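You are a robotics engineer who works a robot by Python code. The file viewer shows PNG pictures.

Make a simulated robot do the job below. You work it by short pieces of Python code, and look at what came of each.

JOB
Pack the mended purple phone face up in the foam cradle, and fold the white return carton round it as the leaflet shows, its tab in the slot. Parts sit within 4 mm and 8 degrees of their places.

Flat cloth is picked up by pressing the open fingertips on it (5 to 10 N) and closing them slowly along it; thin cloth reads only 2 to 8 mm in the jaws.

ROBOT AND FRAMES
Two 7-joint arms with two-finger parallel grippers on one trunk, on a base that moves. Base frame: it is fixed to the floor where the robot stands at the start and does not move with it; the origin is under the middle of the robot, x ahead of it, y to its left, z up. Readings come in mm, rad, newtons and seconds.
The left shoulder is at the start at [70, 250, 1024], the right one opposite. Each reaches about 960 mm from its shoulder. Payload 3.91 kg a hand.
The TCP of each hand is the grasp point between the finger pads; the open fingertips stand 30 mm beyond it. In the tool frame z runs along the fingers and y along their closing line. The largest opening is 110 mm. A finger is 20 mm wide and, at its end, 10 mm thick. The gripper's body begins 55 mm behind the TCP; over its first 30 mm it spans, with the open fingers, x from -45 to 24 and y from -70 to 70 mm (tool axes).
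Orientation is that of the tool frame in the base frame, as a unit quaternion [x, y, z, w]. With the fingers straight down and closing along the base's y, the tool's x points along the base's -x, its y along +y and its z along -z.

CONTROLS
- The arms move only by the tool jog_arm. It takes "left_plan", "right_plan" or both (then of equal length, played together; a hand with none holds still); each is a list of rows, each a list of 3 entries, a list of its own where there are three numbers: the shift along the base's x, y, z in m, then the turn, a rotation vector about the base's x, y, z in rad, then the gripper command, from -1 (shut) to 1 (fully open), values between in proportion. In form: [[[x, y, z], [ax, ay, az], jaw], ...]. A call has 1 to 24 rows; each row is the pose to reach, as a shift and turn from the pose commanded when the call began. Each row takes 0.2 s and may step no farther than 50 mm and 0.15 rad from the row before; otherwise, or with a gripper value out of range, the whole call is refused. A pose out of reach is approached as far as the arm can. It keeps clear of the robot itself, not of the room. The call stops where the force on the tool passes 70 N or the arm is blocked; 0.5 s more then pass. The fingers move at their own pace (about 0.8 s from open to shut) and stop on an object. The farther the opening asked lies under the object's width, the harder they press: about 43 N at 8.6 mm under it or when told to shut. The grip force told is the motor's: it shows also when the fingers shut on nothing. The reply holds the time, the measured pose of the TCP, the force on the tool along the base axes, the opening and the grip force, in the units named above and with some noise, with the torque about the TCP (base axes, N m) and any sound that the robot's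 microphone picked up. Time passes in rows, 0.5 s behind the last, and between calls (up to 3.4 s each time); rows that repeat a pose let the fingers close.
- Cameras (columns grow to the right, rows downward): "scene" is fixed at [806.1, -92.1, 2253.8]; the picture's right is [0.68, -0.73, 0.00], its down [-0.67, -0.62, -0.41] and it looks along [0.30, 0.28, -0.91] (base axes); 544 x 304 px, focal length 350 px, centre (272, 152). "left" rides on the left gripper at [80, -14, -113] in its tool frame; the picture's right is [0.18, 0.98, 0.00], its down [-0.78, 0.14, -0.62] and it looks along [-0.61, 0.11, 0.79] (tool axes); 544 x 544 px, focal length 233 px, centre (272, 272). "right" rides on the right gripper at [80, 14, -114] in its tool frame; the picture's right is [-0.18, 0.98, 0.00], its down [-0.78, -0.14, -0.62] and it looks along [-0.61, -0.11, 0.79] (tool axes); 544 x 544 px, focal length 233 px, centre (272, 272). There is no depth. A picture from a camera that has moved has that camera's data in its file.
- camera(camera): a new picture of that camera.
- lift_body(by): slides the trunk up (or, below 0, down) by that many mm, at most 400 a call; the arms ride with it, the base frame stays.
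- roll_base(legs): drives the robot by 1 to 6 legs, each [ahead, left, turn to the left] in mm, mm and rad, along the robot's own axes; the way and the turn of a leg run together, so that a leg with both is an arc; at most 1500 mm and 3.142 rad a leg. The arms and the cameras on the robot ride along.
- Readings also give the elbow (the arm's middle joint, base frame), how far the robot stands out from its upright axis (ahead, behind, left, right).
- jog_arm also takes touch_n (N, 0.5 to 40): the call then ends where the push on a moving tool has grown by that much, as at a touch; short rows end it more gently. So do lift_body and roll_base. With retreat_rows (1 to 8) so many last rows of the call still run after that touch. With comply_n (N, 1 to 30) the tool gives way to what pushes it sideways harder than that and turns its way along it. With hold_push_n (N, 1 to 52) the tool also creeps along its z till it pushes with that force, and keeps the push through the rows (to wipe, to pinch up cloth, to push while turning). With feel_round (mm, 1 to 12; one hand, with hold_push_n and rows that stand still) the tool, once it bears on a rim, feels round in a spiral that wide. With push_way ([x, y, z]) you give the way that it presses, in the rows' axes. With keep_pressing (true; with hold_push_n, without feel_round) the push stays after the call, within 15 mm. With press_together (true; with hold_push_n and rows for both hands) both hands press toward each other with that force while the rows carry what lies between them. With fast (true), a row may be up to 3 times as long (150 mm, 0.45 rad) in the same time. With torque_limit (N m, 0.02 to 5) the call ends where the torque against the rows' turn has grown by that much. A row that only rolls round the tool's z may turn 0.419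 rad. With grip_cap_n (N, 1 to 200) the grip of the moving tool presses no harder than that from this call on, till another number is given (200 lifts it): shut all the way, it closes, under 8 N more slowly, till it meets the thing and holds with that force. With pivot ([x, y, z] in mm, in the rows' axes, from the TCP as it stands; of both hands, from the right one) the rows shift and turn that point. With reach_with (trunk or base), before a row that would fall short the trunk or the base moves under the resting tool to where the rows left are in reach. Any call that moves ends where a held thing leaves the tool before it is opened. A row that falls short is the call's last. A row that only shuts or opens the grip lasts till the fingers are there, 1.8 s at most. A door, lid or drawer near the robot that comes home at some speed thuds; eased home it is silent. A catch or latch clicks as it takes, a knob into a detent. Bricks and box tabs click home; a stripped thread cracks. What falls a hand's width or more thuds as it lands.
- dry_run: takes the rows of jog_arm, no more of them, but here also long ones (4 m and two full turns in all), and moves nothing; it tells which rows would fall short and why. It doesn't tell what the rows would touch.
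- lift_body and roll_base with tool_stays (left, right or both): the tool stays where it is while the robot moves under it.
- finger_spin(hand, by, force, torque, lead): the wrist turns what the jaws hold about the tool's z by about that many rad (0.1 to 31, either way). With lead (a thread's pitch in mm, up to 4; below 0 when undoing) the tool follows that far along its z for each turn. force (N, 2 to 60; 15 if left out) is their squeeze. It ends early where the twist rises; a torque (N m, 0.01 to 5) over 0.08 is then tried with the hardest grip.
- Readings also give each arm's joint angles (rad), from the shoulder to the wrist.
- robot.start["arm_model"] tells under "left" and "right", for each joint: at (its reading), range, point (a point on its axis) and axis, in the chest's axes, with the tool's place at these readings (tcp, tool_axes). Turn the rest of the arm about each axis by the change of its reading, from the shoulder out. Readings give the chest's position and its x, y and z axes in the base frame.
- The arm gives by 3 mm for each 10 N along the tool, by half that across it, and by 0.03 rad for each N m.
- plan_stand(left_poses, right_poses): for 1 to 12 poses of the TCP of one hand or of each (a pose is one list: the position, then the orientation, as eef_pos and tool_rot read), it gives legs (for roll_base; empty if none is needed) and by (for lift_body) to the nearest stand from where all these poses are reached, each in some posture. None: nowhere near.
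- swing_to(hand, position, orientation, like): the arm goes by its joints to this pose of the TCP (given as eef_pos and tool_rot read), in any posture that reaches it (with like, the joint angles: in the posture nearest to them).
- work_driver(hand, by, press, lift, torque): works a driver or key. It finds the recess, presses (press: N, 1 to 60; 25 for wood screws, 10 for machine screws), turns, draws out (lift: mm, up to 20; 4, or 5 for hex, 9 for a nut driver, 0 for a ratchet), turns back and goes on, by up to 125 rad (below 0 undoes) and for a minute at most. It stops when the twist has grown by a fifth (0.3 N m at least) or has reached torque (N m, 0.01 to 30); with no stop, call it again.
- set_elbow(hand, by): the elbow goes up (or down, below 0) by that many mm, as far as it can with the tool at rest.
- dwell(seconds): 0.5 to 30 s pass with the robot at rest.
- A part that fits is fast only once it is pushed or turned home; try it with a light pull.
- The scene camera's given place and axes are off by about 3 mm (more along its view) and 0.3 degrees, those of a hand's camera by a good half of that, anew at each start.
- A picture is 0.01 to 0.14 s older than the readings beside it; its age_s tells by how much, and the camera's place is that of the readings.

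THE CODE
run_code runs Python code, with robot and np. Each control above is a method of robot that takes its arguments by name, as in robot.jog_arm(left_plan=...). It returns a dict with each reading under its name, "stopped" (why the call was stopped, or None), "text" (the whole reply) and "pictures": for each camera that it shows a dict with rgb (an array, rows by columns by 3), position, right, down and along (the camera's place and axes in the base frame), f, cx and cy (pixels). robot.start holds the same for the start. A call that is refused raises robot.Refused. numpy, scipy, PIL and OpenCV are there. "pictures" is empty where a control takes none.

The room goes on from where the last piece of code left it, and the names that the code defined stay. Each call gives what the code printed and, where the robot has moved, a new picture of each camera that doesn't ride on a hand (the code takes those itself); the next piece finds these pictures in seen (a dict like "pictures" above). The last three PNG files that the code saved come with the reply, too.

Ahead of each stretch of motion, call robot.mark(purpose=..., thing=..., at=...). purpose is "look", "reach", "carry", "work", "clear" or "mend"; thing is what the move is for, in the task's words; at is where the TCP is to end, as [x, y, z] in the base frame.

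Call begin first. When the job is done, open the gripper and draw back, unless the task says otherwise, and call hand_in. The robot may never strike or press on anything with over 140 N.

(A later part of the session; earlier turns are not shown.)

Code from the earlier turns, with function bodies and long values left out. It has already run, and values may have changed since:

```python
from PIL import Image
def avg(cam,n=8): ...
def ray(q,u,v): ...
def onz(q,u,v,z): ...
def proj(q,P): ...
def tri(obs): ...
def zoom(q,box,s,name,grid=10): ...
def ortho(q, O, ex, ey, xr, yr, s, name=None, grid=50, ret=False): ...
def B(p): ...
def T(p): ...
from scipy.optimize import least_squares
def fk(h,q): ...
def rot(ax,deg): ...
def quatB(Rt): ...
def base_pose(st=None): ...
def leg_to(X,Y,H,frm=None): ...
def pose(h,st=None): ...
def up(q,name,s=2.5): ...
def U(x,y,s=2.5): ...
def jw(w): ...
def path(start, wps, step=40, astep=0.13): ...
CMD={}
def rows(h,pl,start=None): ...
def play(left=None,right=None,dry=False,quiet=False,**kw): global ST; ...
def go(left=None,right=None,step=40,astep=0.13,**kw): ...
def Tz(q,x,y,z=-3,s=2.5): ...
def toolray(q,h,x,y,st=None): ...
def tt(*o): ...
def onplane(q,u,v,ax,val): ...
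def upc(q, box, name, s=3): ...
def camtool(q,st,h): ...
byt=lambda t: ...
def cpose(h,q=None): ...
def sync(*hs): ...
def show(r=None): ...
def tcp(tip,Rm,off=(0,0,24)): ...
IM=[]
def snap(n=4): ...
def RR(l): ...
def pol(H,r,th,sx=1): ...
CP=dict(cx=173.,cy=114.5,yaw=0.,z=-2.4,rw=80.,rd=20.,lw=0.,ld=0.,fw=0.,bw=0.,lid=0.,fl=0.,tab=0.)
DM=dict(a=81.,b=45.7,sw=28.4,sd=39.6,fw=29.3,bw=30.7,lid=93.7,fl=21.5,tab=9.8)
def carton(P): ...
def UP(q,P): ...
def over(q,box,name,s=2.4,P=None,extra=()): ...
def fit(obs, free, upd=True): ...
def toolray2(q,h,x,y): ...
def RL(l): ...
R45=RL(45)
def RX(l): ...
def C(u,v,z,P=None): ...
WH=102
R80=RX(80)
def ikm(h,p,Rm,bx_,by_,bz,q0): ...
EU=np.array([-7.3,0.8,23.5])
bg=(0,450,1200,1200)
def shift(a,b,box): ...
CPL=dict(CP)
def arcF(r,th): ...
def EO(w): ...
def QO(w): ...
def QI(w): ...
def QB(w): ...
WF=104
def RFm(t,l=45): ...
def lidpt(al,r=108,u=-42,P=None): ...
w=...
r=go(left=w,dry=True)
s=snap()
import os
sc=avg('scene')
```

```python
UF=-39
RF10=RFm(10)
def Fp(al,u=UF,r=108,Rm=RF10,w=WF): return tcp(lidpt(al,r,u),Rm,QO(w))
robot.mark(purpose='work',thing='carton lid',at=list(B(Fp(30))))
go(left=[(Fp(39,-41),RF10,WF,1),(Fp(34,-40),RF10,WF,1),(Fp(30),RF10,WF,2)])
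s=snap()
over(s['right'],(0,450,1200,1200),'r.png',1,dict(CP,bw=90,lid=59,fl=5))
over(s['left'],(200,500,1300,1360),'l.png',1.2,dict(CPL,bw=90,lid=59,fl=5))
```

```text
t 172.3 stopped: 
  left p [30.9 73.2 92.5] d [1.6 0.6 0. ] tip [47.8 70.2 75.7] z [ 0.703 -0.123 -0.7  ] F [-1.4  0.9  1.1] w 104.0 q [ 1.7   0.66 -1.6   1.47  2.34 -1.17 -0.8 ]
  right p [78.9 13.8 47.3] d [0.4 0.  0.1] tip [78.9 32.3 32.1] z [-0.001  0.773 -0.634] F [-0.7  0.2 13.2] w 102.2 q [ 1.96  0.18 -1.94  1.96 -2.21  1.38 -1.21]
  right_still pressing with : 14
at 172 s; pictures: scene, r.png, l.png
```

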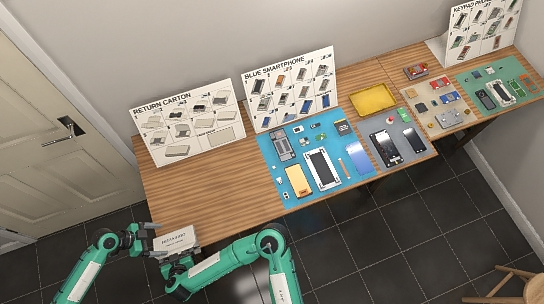

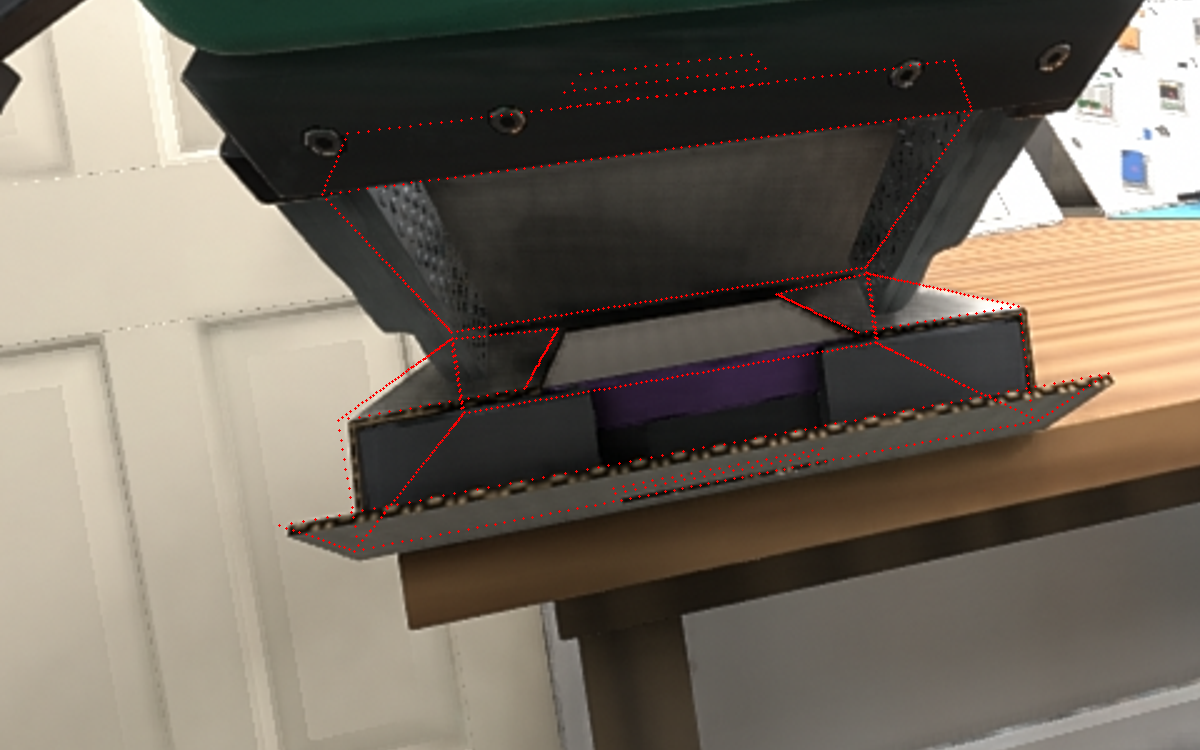

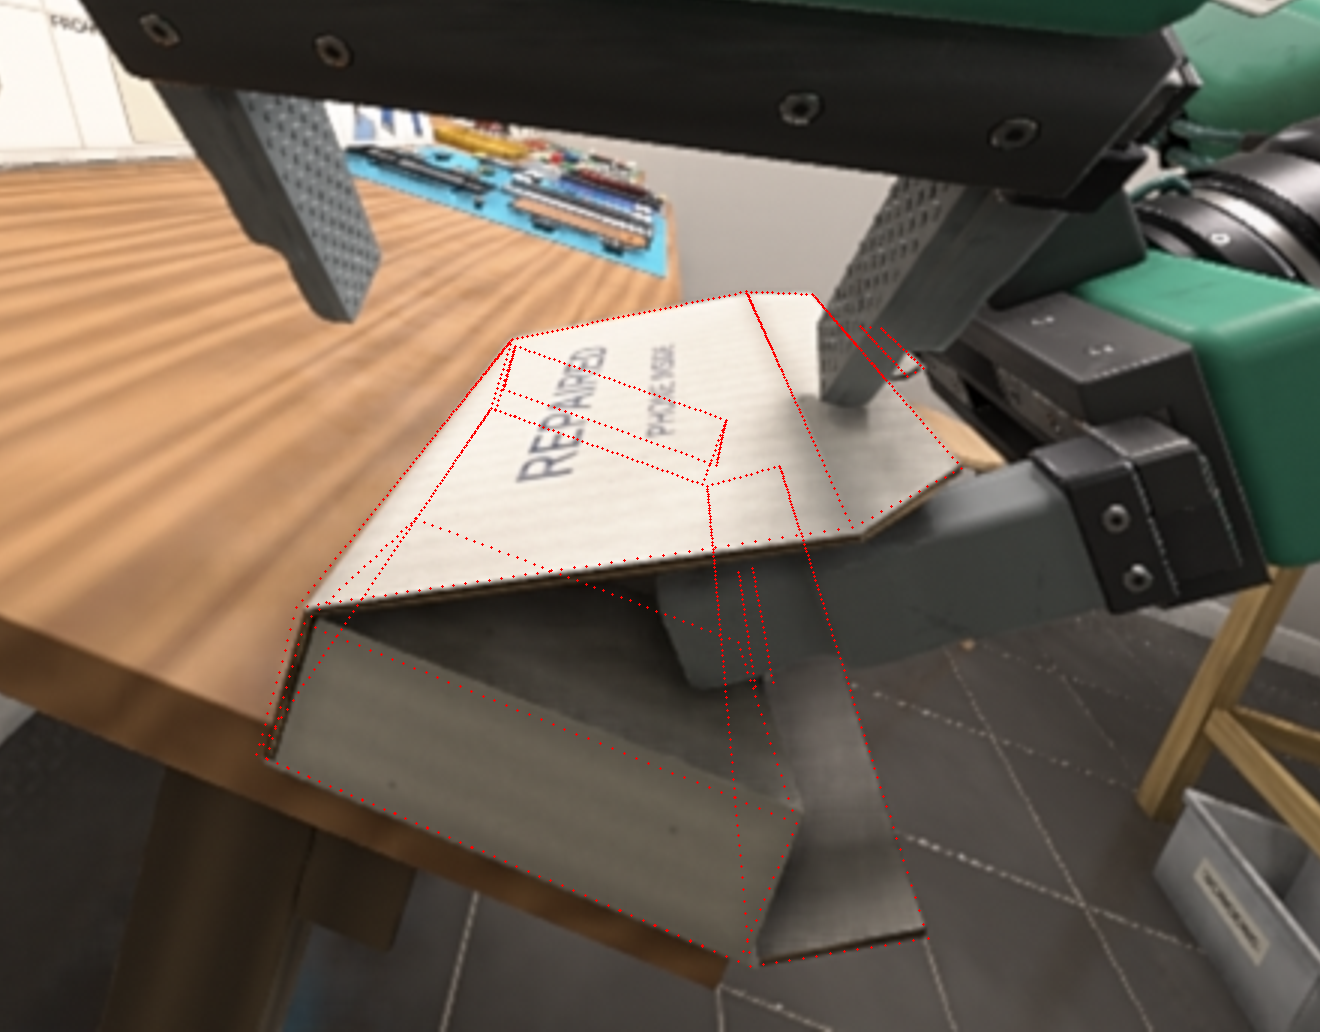

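```python
p0=CMD['right'][0].copy()
robot.mark(purpose='work',thing='carton lid',at=list(B(Fp(19))))
go(right=[(p0+[0,-1,6],None,WH,2),(p0+[0,-9,12],None,WH,1),(p0+[0,-22,12],None,WH,1),(p0+[0,-35,12],None,WH,1),(p0+[0,-42,11],None,WH,1)],
   left=[(Fp(30),RF10,WF,3),(Fp(27),RF10,WF,1),(Fp(23),RF10,WF,1),(Fp(19),RF10,WF,1)])
sync('right')
s=snap()
over(s['right'],(0,450,1200,1200),'r.png',1,dict(CP,bw=90,lid=70,fl=5))
over(s['left'],(200,500,1300,1360),'l.png',1.2,dict(CPL,bw=90,lid=70,fl=5))
```

```text
t 173.9 stopped: 
  left p [30.4 64.2 74.7] d [1.2 0.2 1.1] tip [47.3 61.3 57.9] z [ 0.705 -0.123 -0.699] F [-0.2  0.9  1. ] w 104.0 q [ 1.69  0.68 -1.63  1.52  2.33 -1.13 -0.81]
  right p [ 79.5 -29.   55.1] d [ 0.9 -0.7 -3.2] tip [ 79.4 -10.6  39.6] z [-0.002  0.767 -0.642] F [ 0.4 -0.2 -0.3] w 102.4 q [ 1.99  0.18 -1.9   2.06 -2.17  1.45 -1.14]
at 174 s; pictures: scene, r.png, l.png
```

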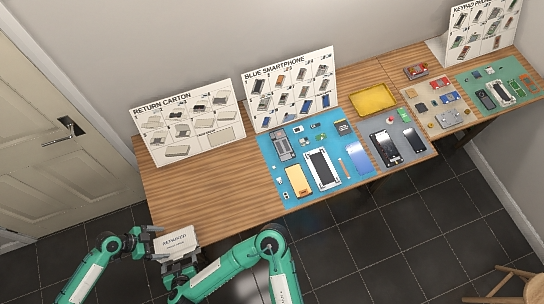

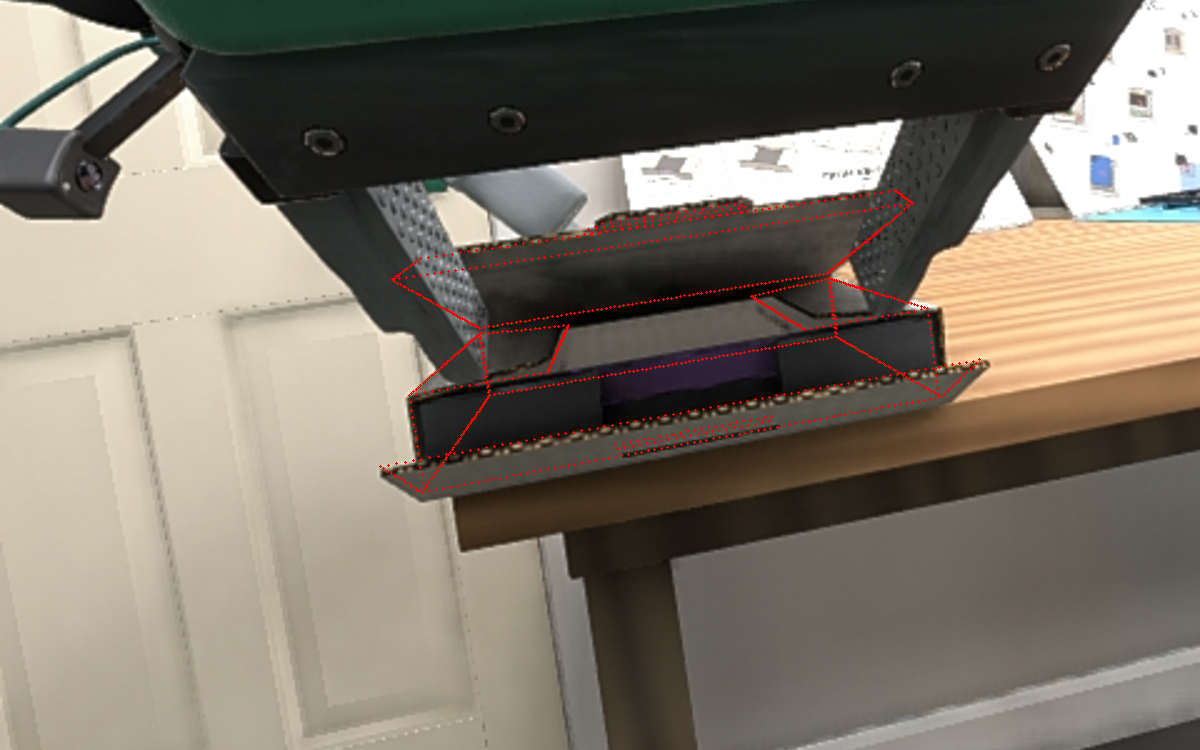

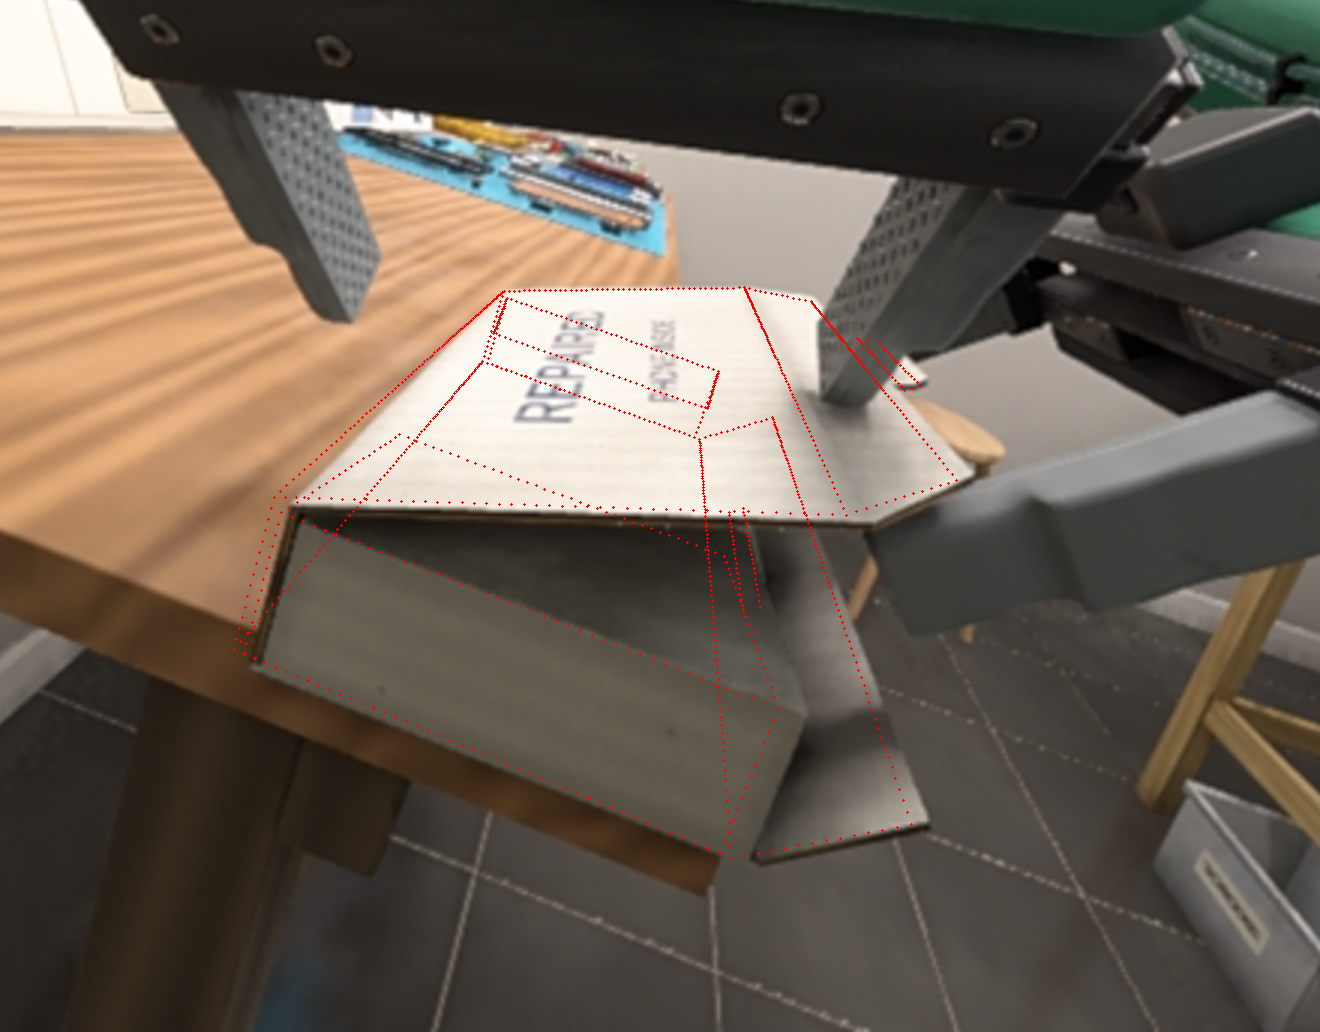

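```python
def fit2(P0,obs,free,upd=True):
    def res(v):
        P=dict(P0);P.update(zip(free,v));pts,_=carton(P);r=[]
        for q,box,s,d in obs:
            for k,xy in d.items(): r+=list((UP(q,pts[k])-(np.array(xy)/s+box[:2]))/2.5)
        return r
    o=least_squares(res,[P0[k] for k in free]);P=dict(zip(free,o.x.round(1).tolist()));print(P,'rms px',np.sqrt(np.mean(o.fun**2)).round(2))
    if upd: P0.update(P)
bl=(200,500,1300,1360)
fit2(CPL,[(s['left'],bl,1.2,dict(bLB=(256,663),bLF=(757,861),fL=(928,825),bwL=(296,511),lidL=(872,524),flL=(974,478),lidR=(748,289),bwR=(505,292)))],['cx','cy','z','yaw','lid','fl','fw'],upd=False)
fit2(CP,[(s['right'],bg,1,dict(fL=(382,471),fR=(989,363),bLF=(421,500),bRF=(945,406),r1F=(939,311),l1F=(411,397)))],['cx','cy','z','yaw'],upd=False)
upc(s['right'],(350,600,1050,1020),'r.png',2.2)
print(DM)
```

```text
{'cx': 81.4, 'cy': 48.7, 'z': -8.9, 'yaw': 0.4, 'lid': 70.0, 'fl': 0.8, 'fw': 38.9} rms px 0.46
{'cx': 80.4, 'cy': 50.1, 'z': -6.2, 'yaw': -0.8} rms px 1.03
{'a': 81.0, 'b': 45.7, 'sw': 28.4, 'sd': 39.6, 'fw': 29.3, 'bw': 30.7, 'lid': 93.7, 'fl': 21.5, 'tab': 9.8}
at 174 s; pictures: r.png
```

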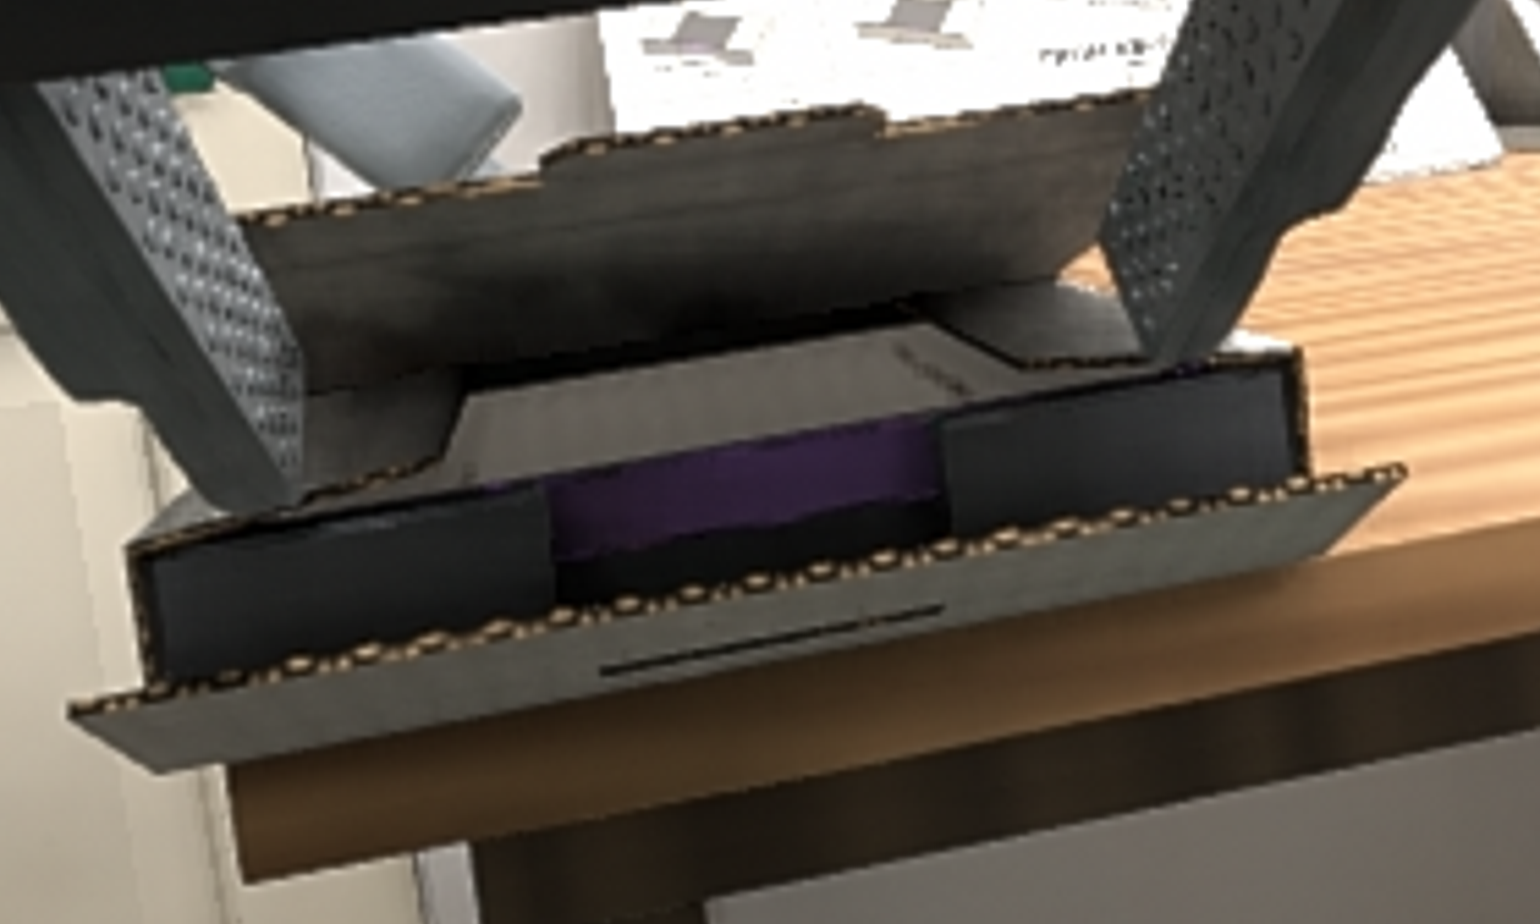

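```python
CPL.update(cx=81,cy=48.9,yaw=-0.2,z=-8.3,lid=70,fl=1);CP.update(cx=79.9,cy=50.0,z=-5.8,yaw=-0.4,lid=70,fl=1)
def Hp(u,v,z,l): return tcp(C(u,v,z),RX(l),EU)
wr=[(Hp(-8,-76,42,57),RX(57),0,2),(Hp(-27,-78,26,69),RX(69),0,2),(Hp(-40,-73,13,80),R80,0,2)]
wl=[(Fp(16),RF10,WF,2),(Fp(10.5),RF10,WF,2),(Fp(5),RF10,WF,2)]
r=go(right=wr+[(Hp(-40,-46,13,80),R80,0,2),(Hp(-40,-46,9,80),R80,0,1),(Hp(-8,-75,3,75),RX(75),0,2),(Hp(-8,-46,8,72),RX(72),0,2)],left=wl,dry=True)
print(CMD['right'][0]+CMD['right'][1]@EU-C(0,0,0))
for w in wl: print((w[0]+RF10@QB(WF)-C(0,0,0,CPL)).round(1),(w[0]+RF10@QI(WF)-C(0,0,0,CPL)).round(1))
```

```text
every row is in reach
[ -1.25  -56.291  51.363]
[-39.2  54.3  40.7] [-39.2 -48.1  58.7]
[-39.2  51.9  30.6] [-39.2 -50.5  48.6]
[-39.2  50.5  20.3] [-39.2 -51.9  38.4]
at 174 s; pictures: scene
```

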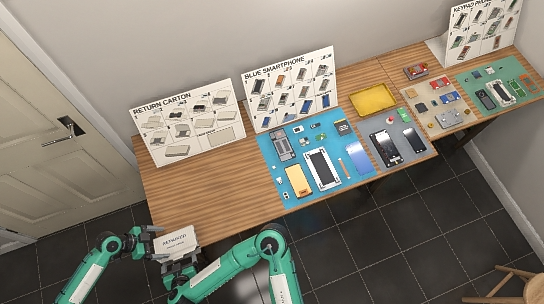

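```python
robot.mark(purpose='reach',thing='carton front wall',at=list(B(wr[-1][0])))
go(right=wr,left=wl)
s=snap()
over(s['right'],bg,'r.png',1.2,dict(CP,lid=85))
over(s['left'],bl,'l.png',1.2,dict(CPL,lid=85))
```

```text
t 175.7 stopped: 
  left p [31.7 55.3 46. ] d [ 1.5 -0.2 -1.5] tip [48.6 52.3 29.3] z [ 0.705 -0.126 -0.698] F [ 1.1 -0.2  0.7] w 104.0 q [ 1.65  0.69 -1.64  1.56  2.31 -1.08 -0.82]
  right p [ 37.9 -46.6   3.8] d [-2.3  0.6 -0.3] tip [ 38.  -22.9  -0.4] z [ 0.002  0.985 -0.171] F [ 0.9  0.5 -0.3] w 62.2 q [ 1.89 -0.15 -2.18  2.03 -2.64  1.82 -0.75]
at 178 s; pictures: scene, r.png, l.png
```

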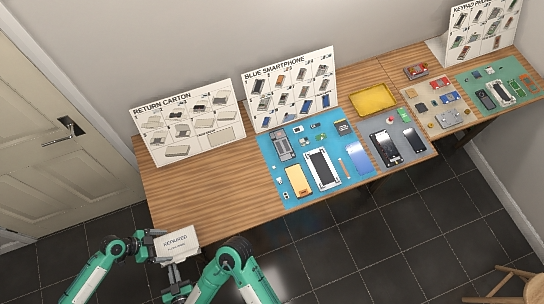

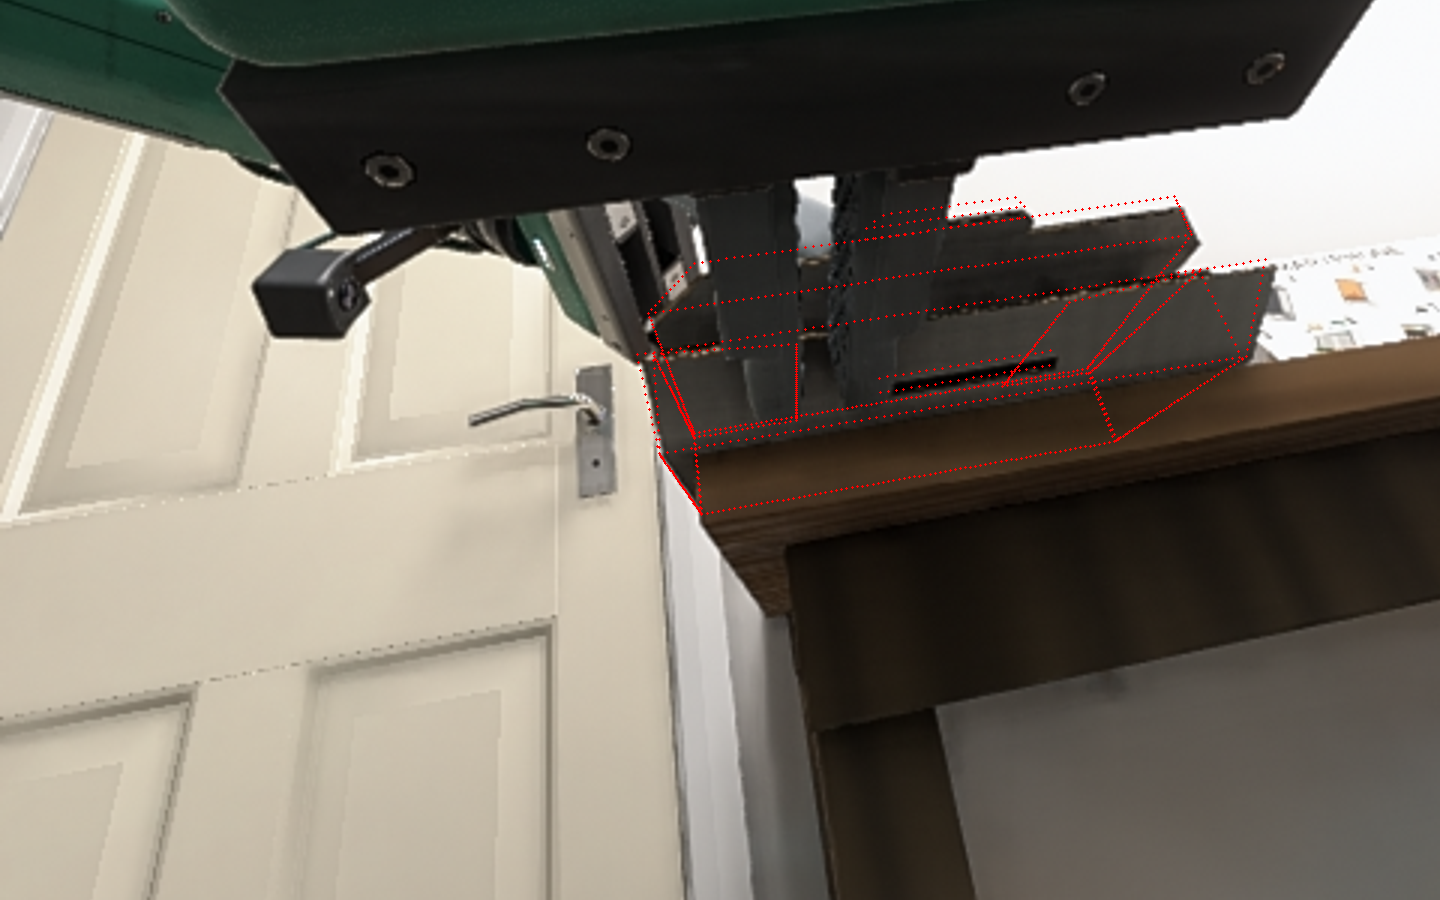

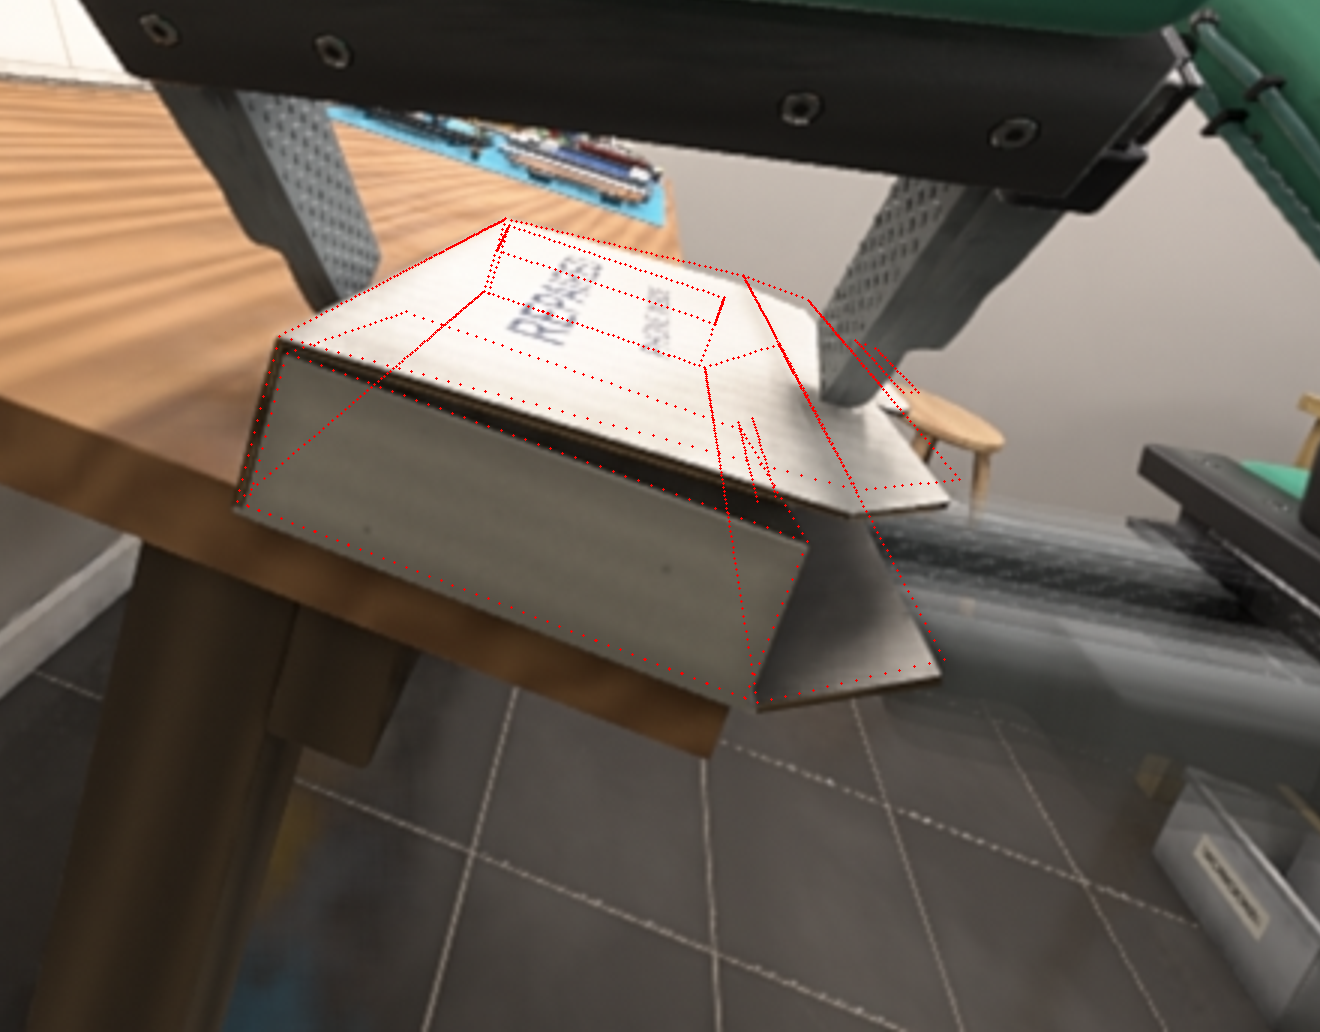

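```python
s=snap();show()
fit2(CPL,[(s['left'],bl,1.2,dict(bLB=(236,508),bLF=(758,709),fL=(941,678),bwL=(280,341),lidL=(851,515),flL=(948,505),lidR=(746,279),bwR=(506,220)))],['cx','cy','z','yaw','lid','fl','fw'],upd=False)
upc(s['right'],(480,560,1120,900),'r.png',2.4)
upc(s['left'],(700,650,1360,1200),'l.png',2.2)
```

```text
t 175.7 stopped: 
  left p [31.7 55.3 46. ] d [ 1.5 -0.2 -1.5] tip [48.6 52.3 29.3] z [ 0.705 -0.125 -0.698] F [ 1.1 -0.2  0.7] w 104.0 q [ 1.65  0.69 -1.64  1.56  2.31 -1.08 -0.82]
  right p [ 39.5 -47.4   4.3] d [-0.7 -0.3  0.2] tip [ 39.6 -23.8   0.1] z [ 0.002  0.985 -0.174] F [ 0.9  0.5 -0.3] w 62.2 q [ 1.89 -0.15 -2.18  2.03 -2.64  1.82 -0.75]
{'cx': 81.2, 'cy': 48.6, 'z': -9.5, 'yaw': -0.4, 'lid': 86.4, 'fl': 3.1, 'fw': 34.7} rms px 0.88
at 178 s; pictures: r.png, l.png
```

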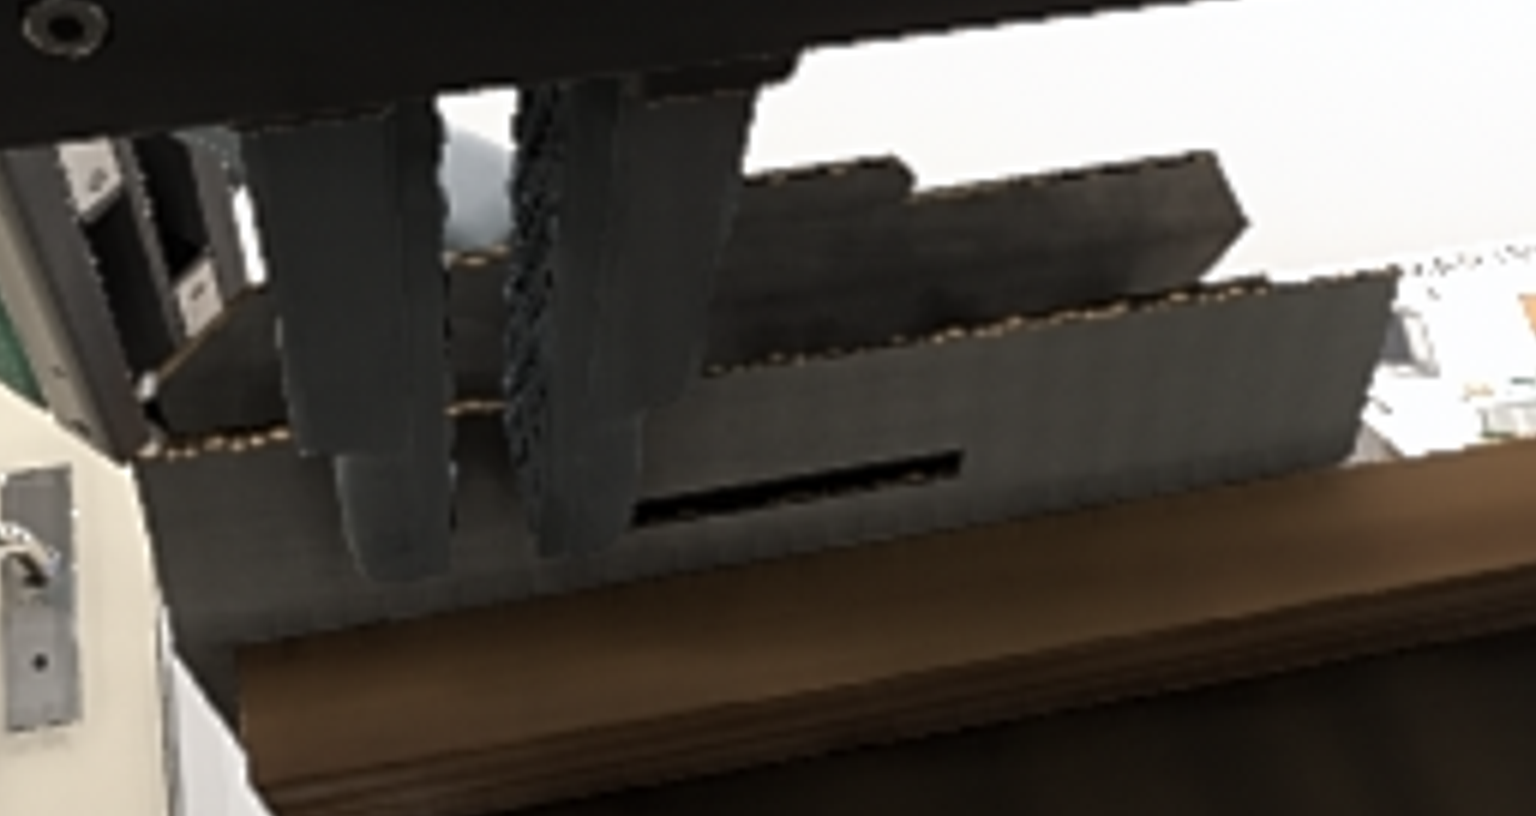

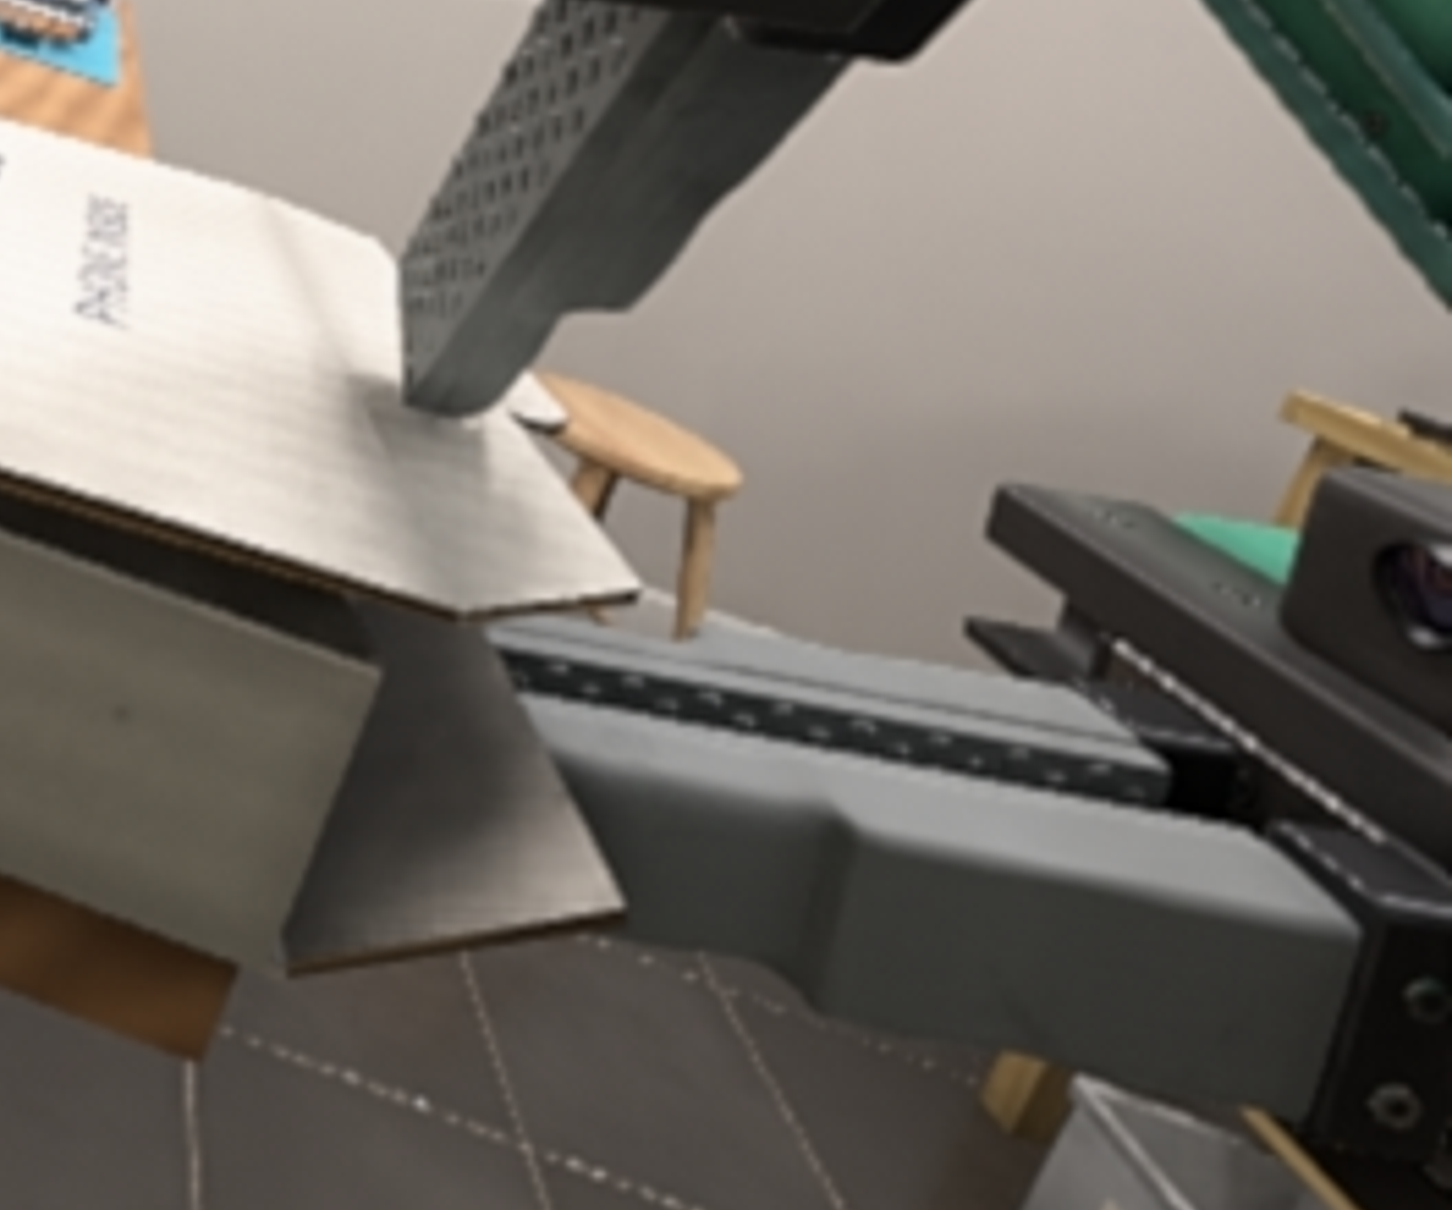

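```python
CPL.update(cx=81.2,cy=48.7,z=-9,yaw=-0.3)
pl=CMD['left'][0].copy()
robot.mark(purpose='work',thing='carton front wall',at=list(B(Hp(-40,-46,13,80))))
go(right=[(Hp(-40,-64,13,80),R80,0,2),(Hp(-40,-55,14,80),R80,0,2),(Hp(-40,-46,13,80),R80,0,3)],left=[(pl+[0,-3.3,0],None,WF,2)])
s=snap()
over(s['right'],(480,560,1120,900),'r.png',2.4,dict(CP,lid=86,fl=3,fw=90))
over(s['left'],bl,'l.png',1.3,dict(CPL,lid=86,fl=3,fw=90))
```

```text
t 179.8 stopped: 
  left p [32.  55.  47.7] d [1.7 2.8 0.1] tip [48.9 52.2 30.9] z [ 0.706 -0.119 -0.698] F [0.7 4.1 0. ] w 104.4 q [ 1.65  0.7  -1.64  1.57  2.3  -1.08 -0.81]
  right p [ 41.1 -19.8   4.4] d [0.7 0.4 0.3] tip [41.1  3.9  0.3] z [ 0.     0.985 -0.172] F [-0.5 -4.9  2.4] w 0.5 q [ 1.9  -0.13 -2.2   1.99 -2.66  1.74 -0.77]
at 180 s; pictures: scene, r.png, l.png
```

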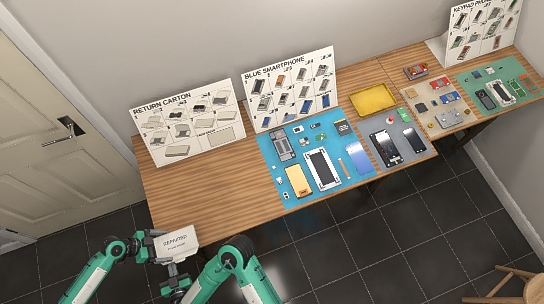

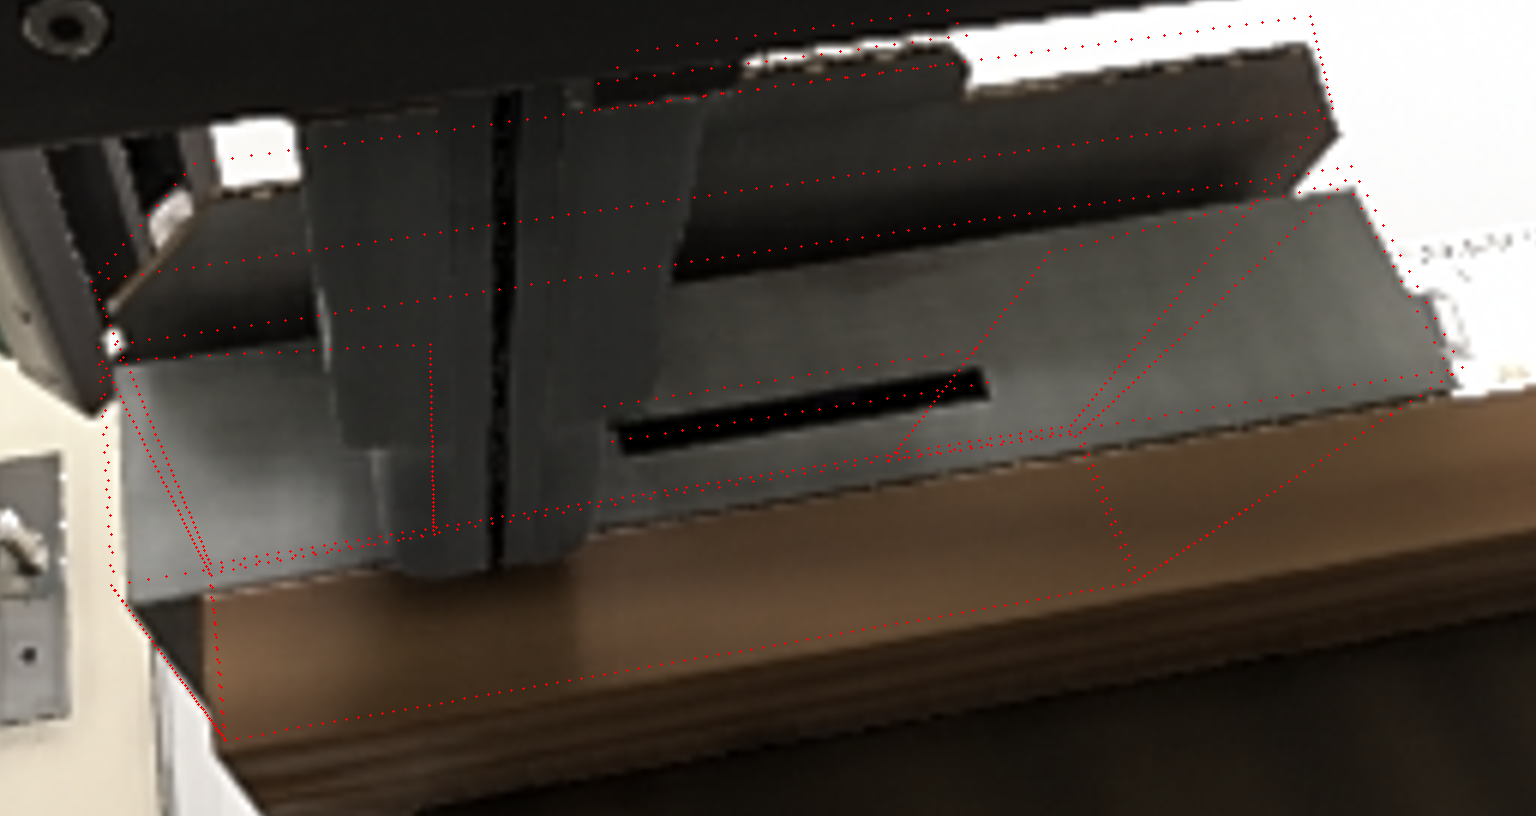

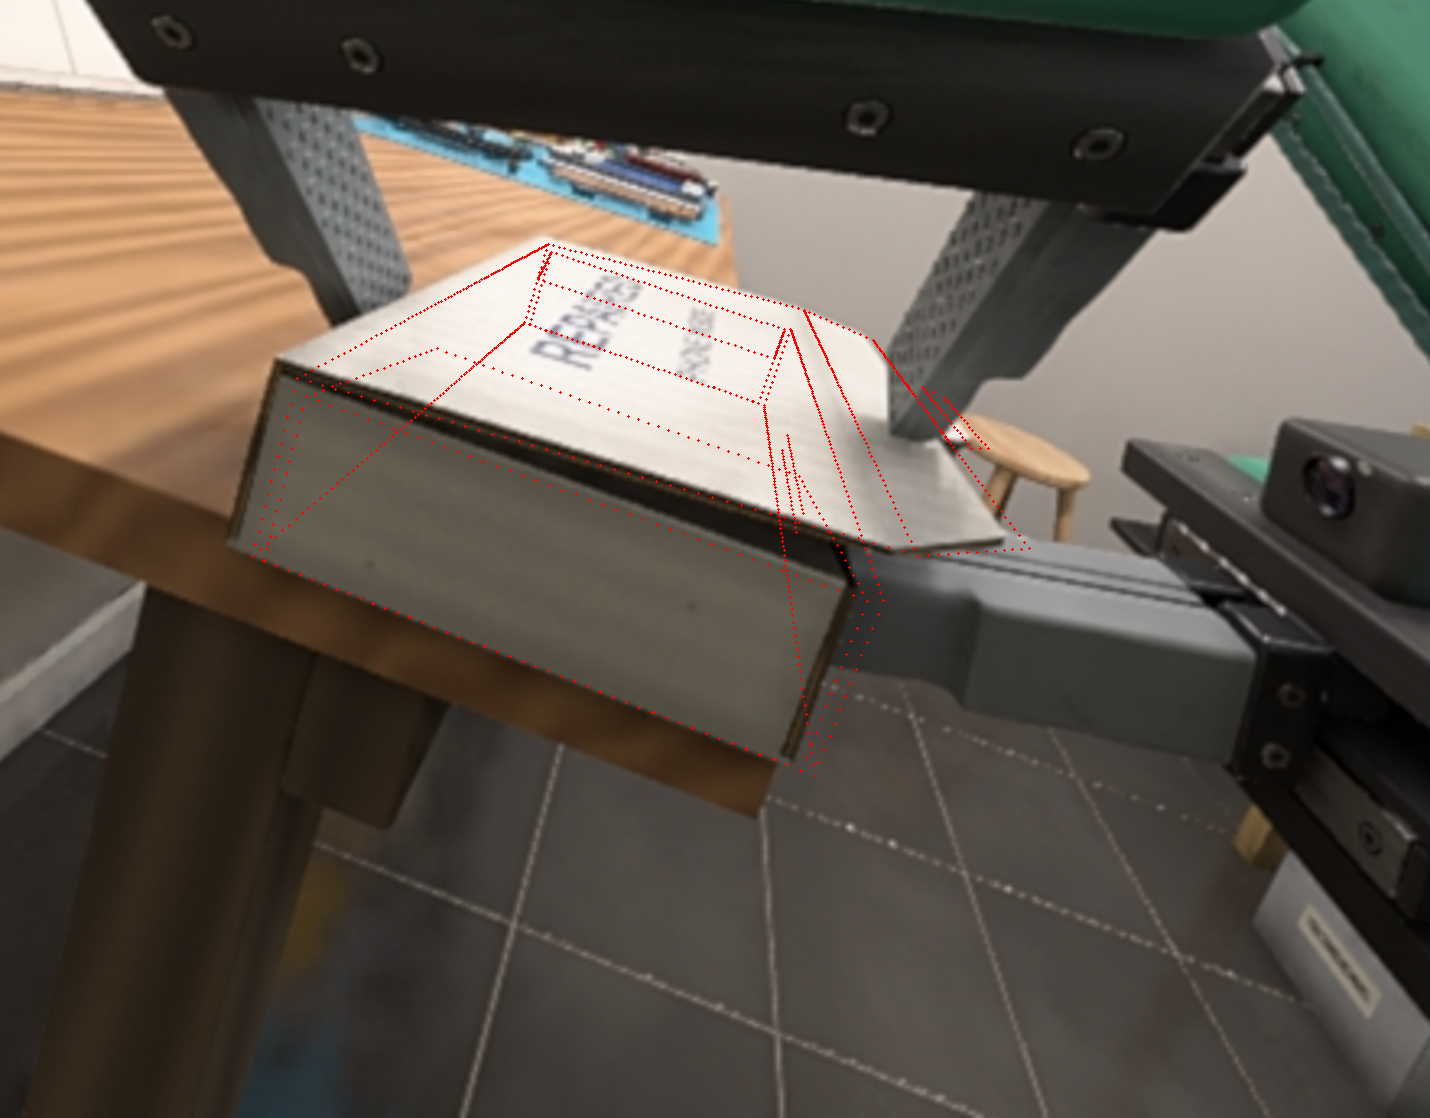

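```python
br=(480,560,1120,900)
CPL.update(fw=90);CP.update(fw=90)
fit2(CPL,[(s['left'],bl,1.3,dict(bLB=(229,543),bLF=(789,759),fL=(853,585),bwL=(277,364),lidL=(893,551),flL=(1003,541),lidR=(802,309),bwR=(541,238)))],['cx','cy','z','yaw','lid','fl','fw'])
fit2(CP,[(s['right'],br,2.4,dict(fL=(113,366),fR=(1354,188),bLF=(131,600),bRF=(1456,386),s0L=(622,455),s0R=(990,398),s1L=(613,425),s1R=(979,368),lidR=(1338,134),flR=(1308,47),lidL=(107,312),flL=(215,196),t0R=(968,96),tabR=(948,45)))],['cx','cy','z','yaw','lid','fl','fw'])
def loc(h,pt,P):
    p,Rm=cpose(h); return (rot('z',-P['yaw'])@(p+Rm@pt-C(0,0,0,P))).round(1)
print('EU',loc('right',EU,CP),'QI',loc('left',QI(104.4),CPL),'QB',loc('left',QB(104.4),CPL))
s=snap();show()
over(s['right'],br,'r.png',2.4,CP)
upc(s['left'],(700,750,1100,1150),'l.png',3.5)
```

```text
{'cx': 81.1, 'cy': 52.1, 'z': -8.0, 'yaw': -0.8, 'lid': 86.7, 'fl': 1.5, 'fw': 91.4} rms px 0.7
{'cx': 81.3, 'cy': 53.6, 'z': -6.8, 'yaw': -0.5, 'lid': 86.9, 'fl': 1.2, 'fw': 89.0} rms px 0.48
EU [-40.6 -49.3  14.4] QI [-36.6 -56.2  38.2] QB [-38.5  46.6  20.1]
t 179.8 stopped: 
  left p [32.  55.  47.7] d [1.7 2.8 0.1] tip [48.9 52.2 30.9] z [ 0.706 -0.119 -0.698] F [0.7 4.1 0. ] w 104.4 q [ 1.65  0.7  -1.64  1.57  2.3  -1.08 -0.81]
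  right p [ 41.1 -19.8   4.4] d [0.7 0.4 0.3] tip [41.1  3.9  0.3] z [ 0.     0.985 -0.172] F [-0.5 -4.9  2.4] w 0.5 q [ 1.9  -0.13 -2.2   1.99 -2.66  1.74 -0.77]
at 180 s; pictures: r.png, l.png
```

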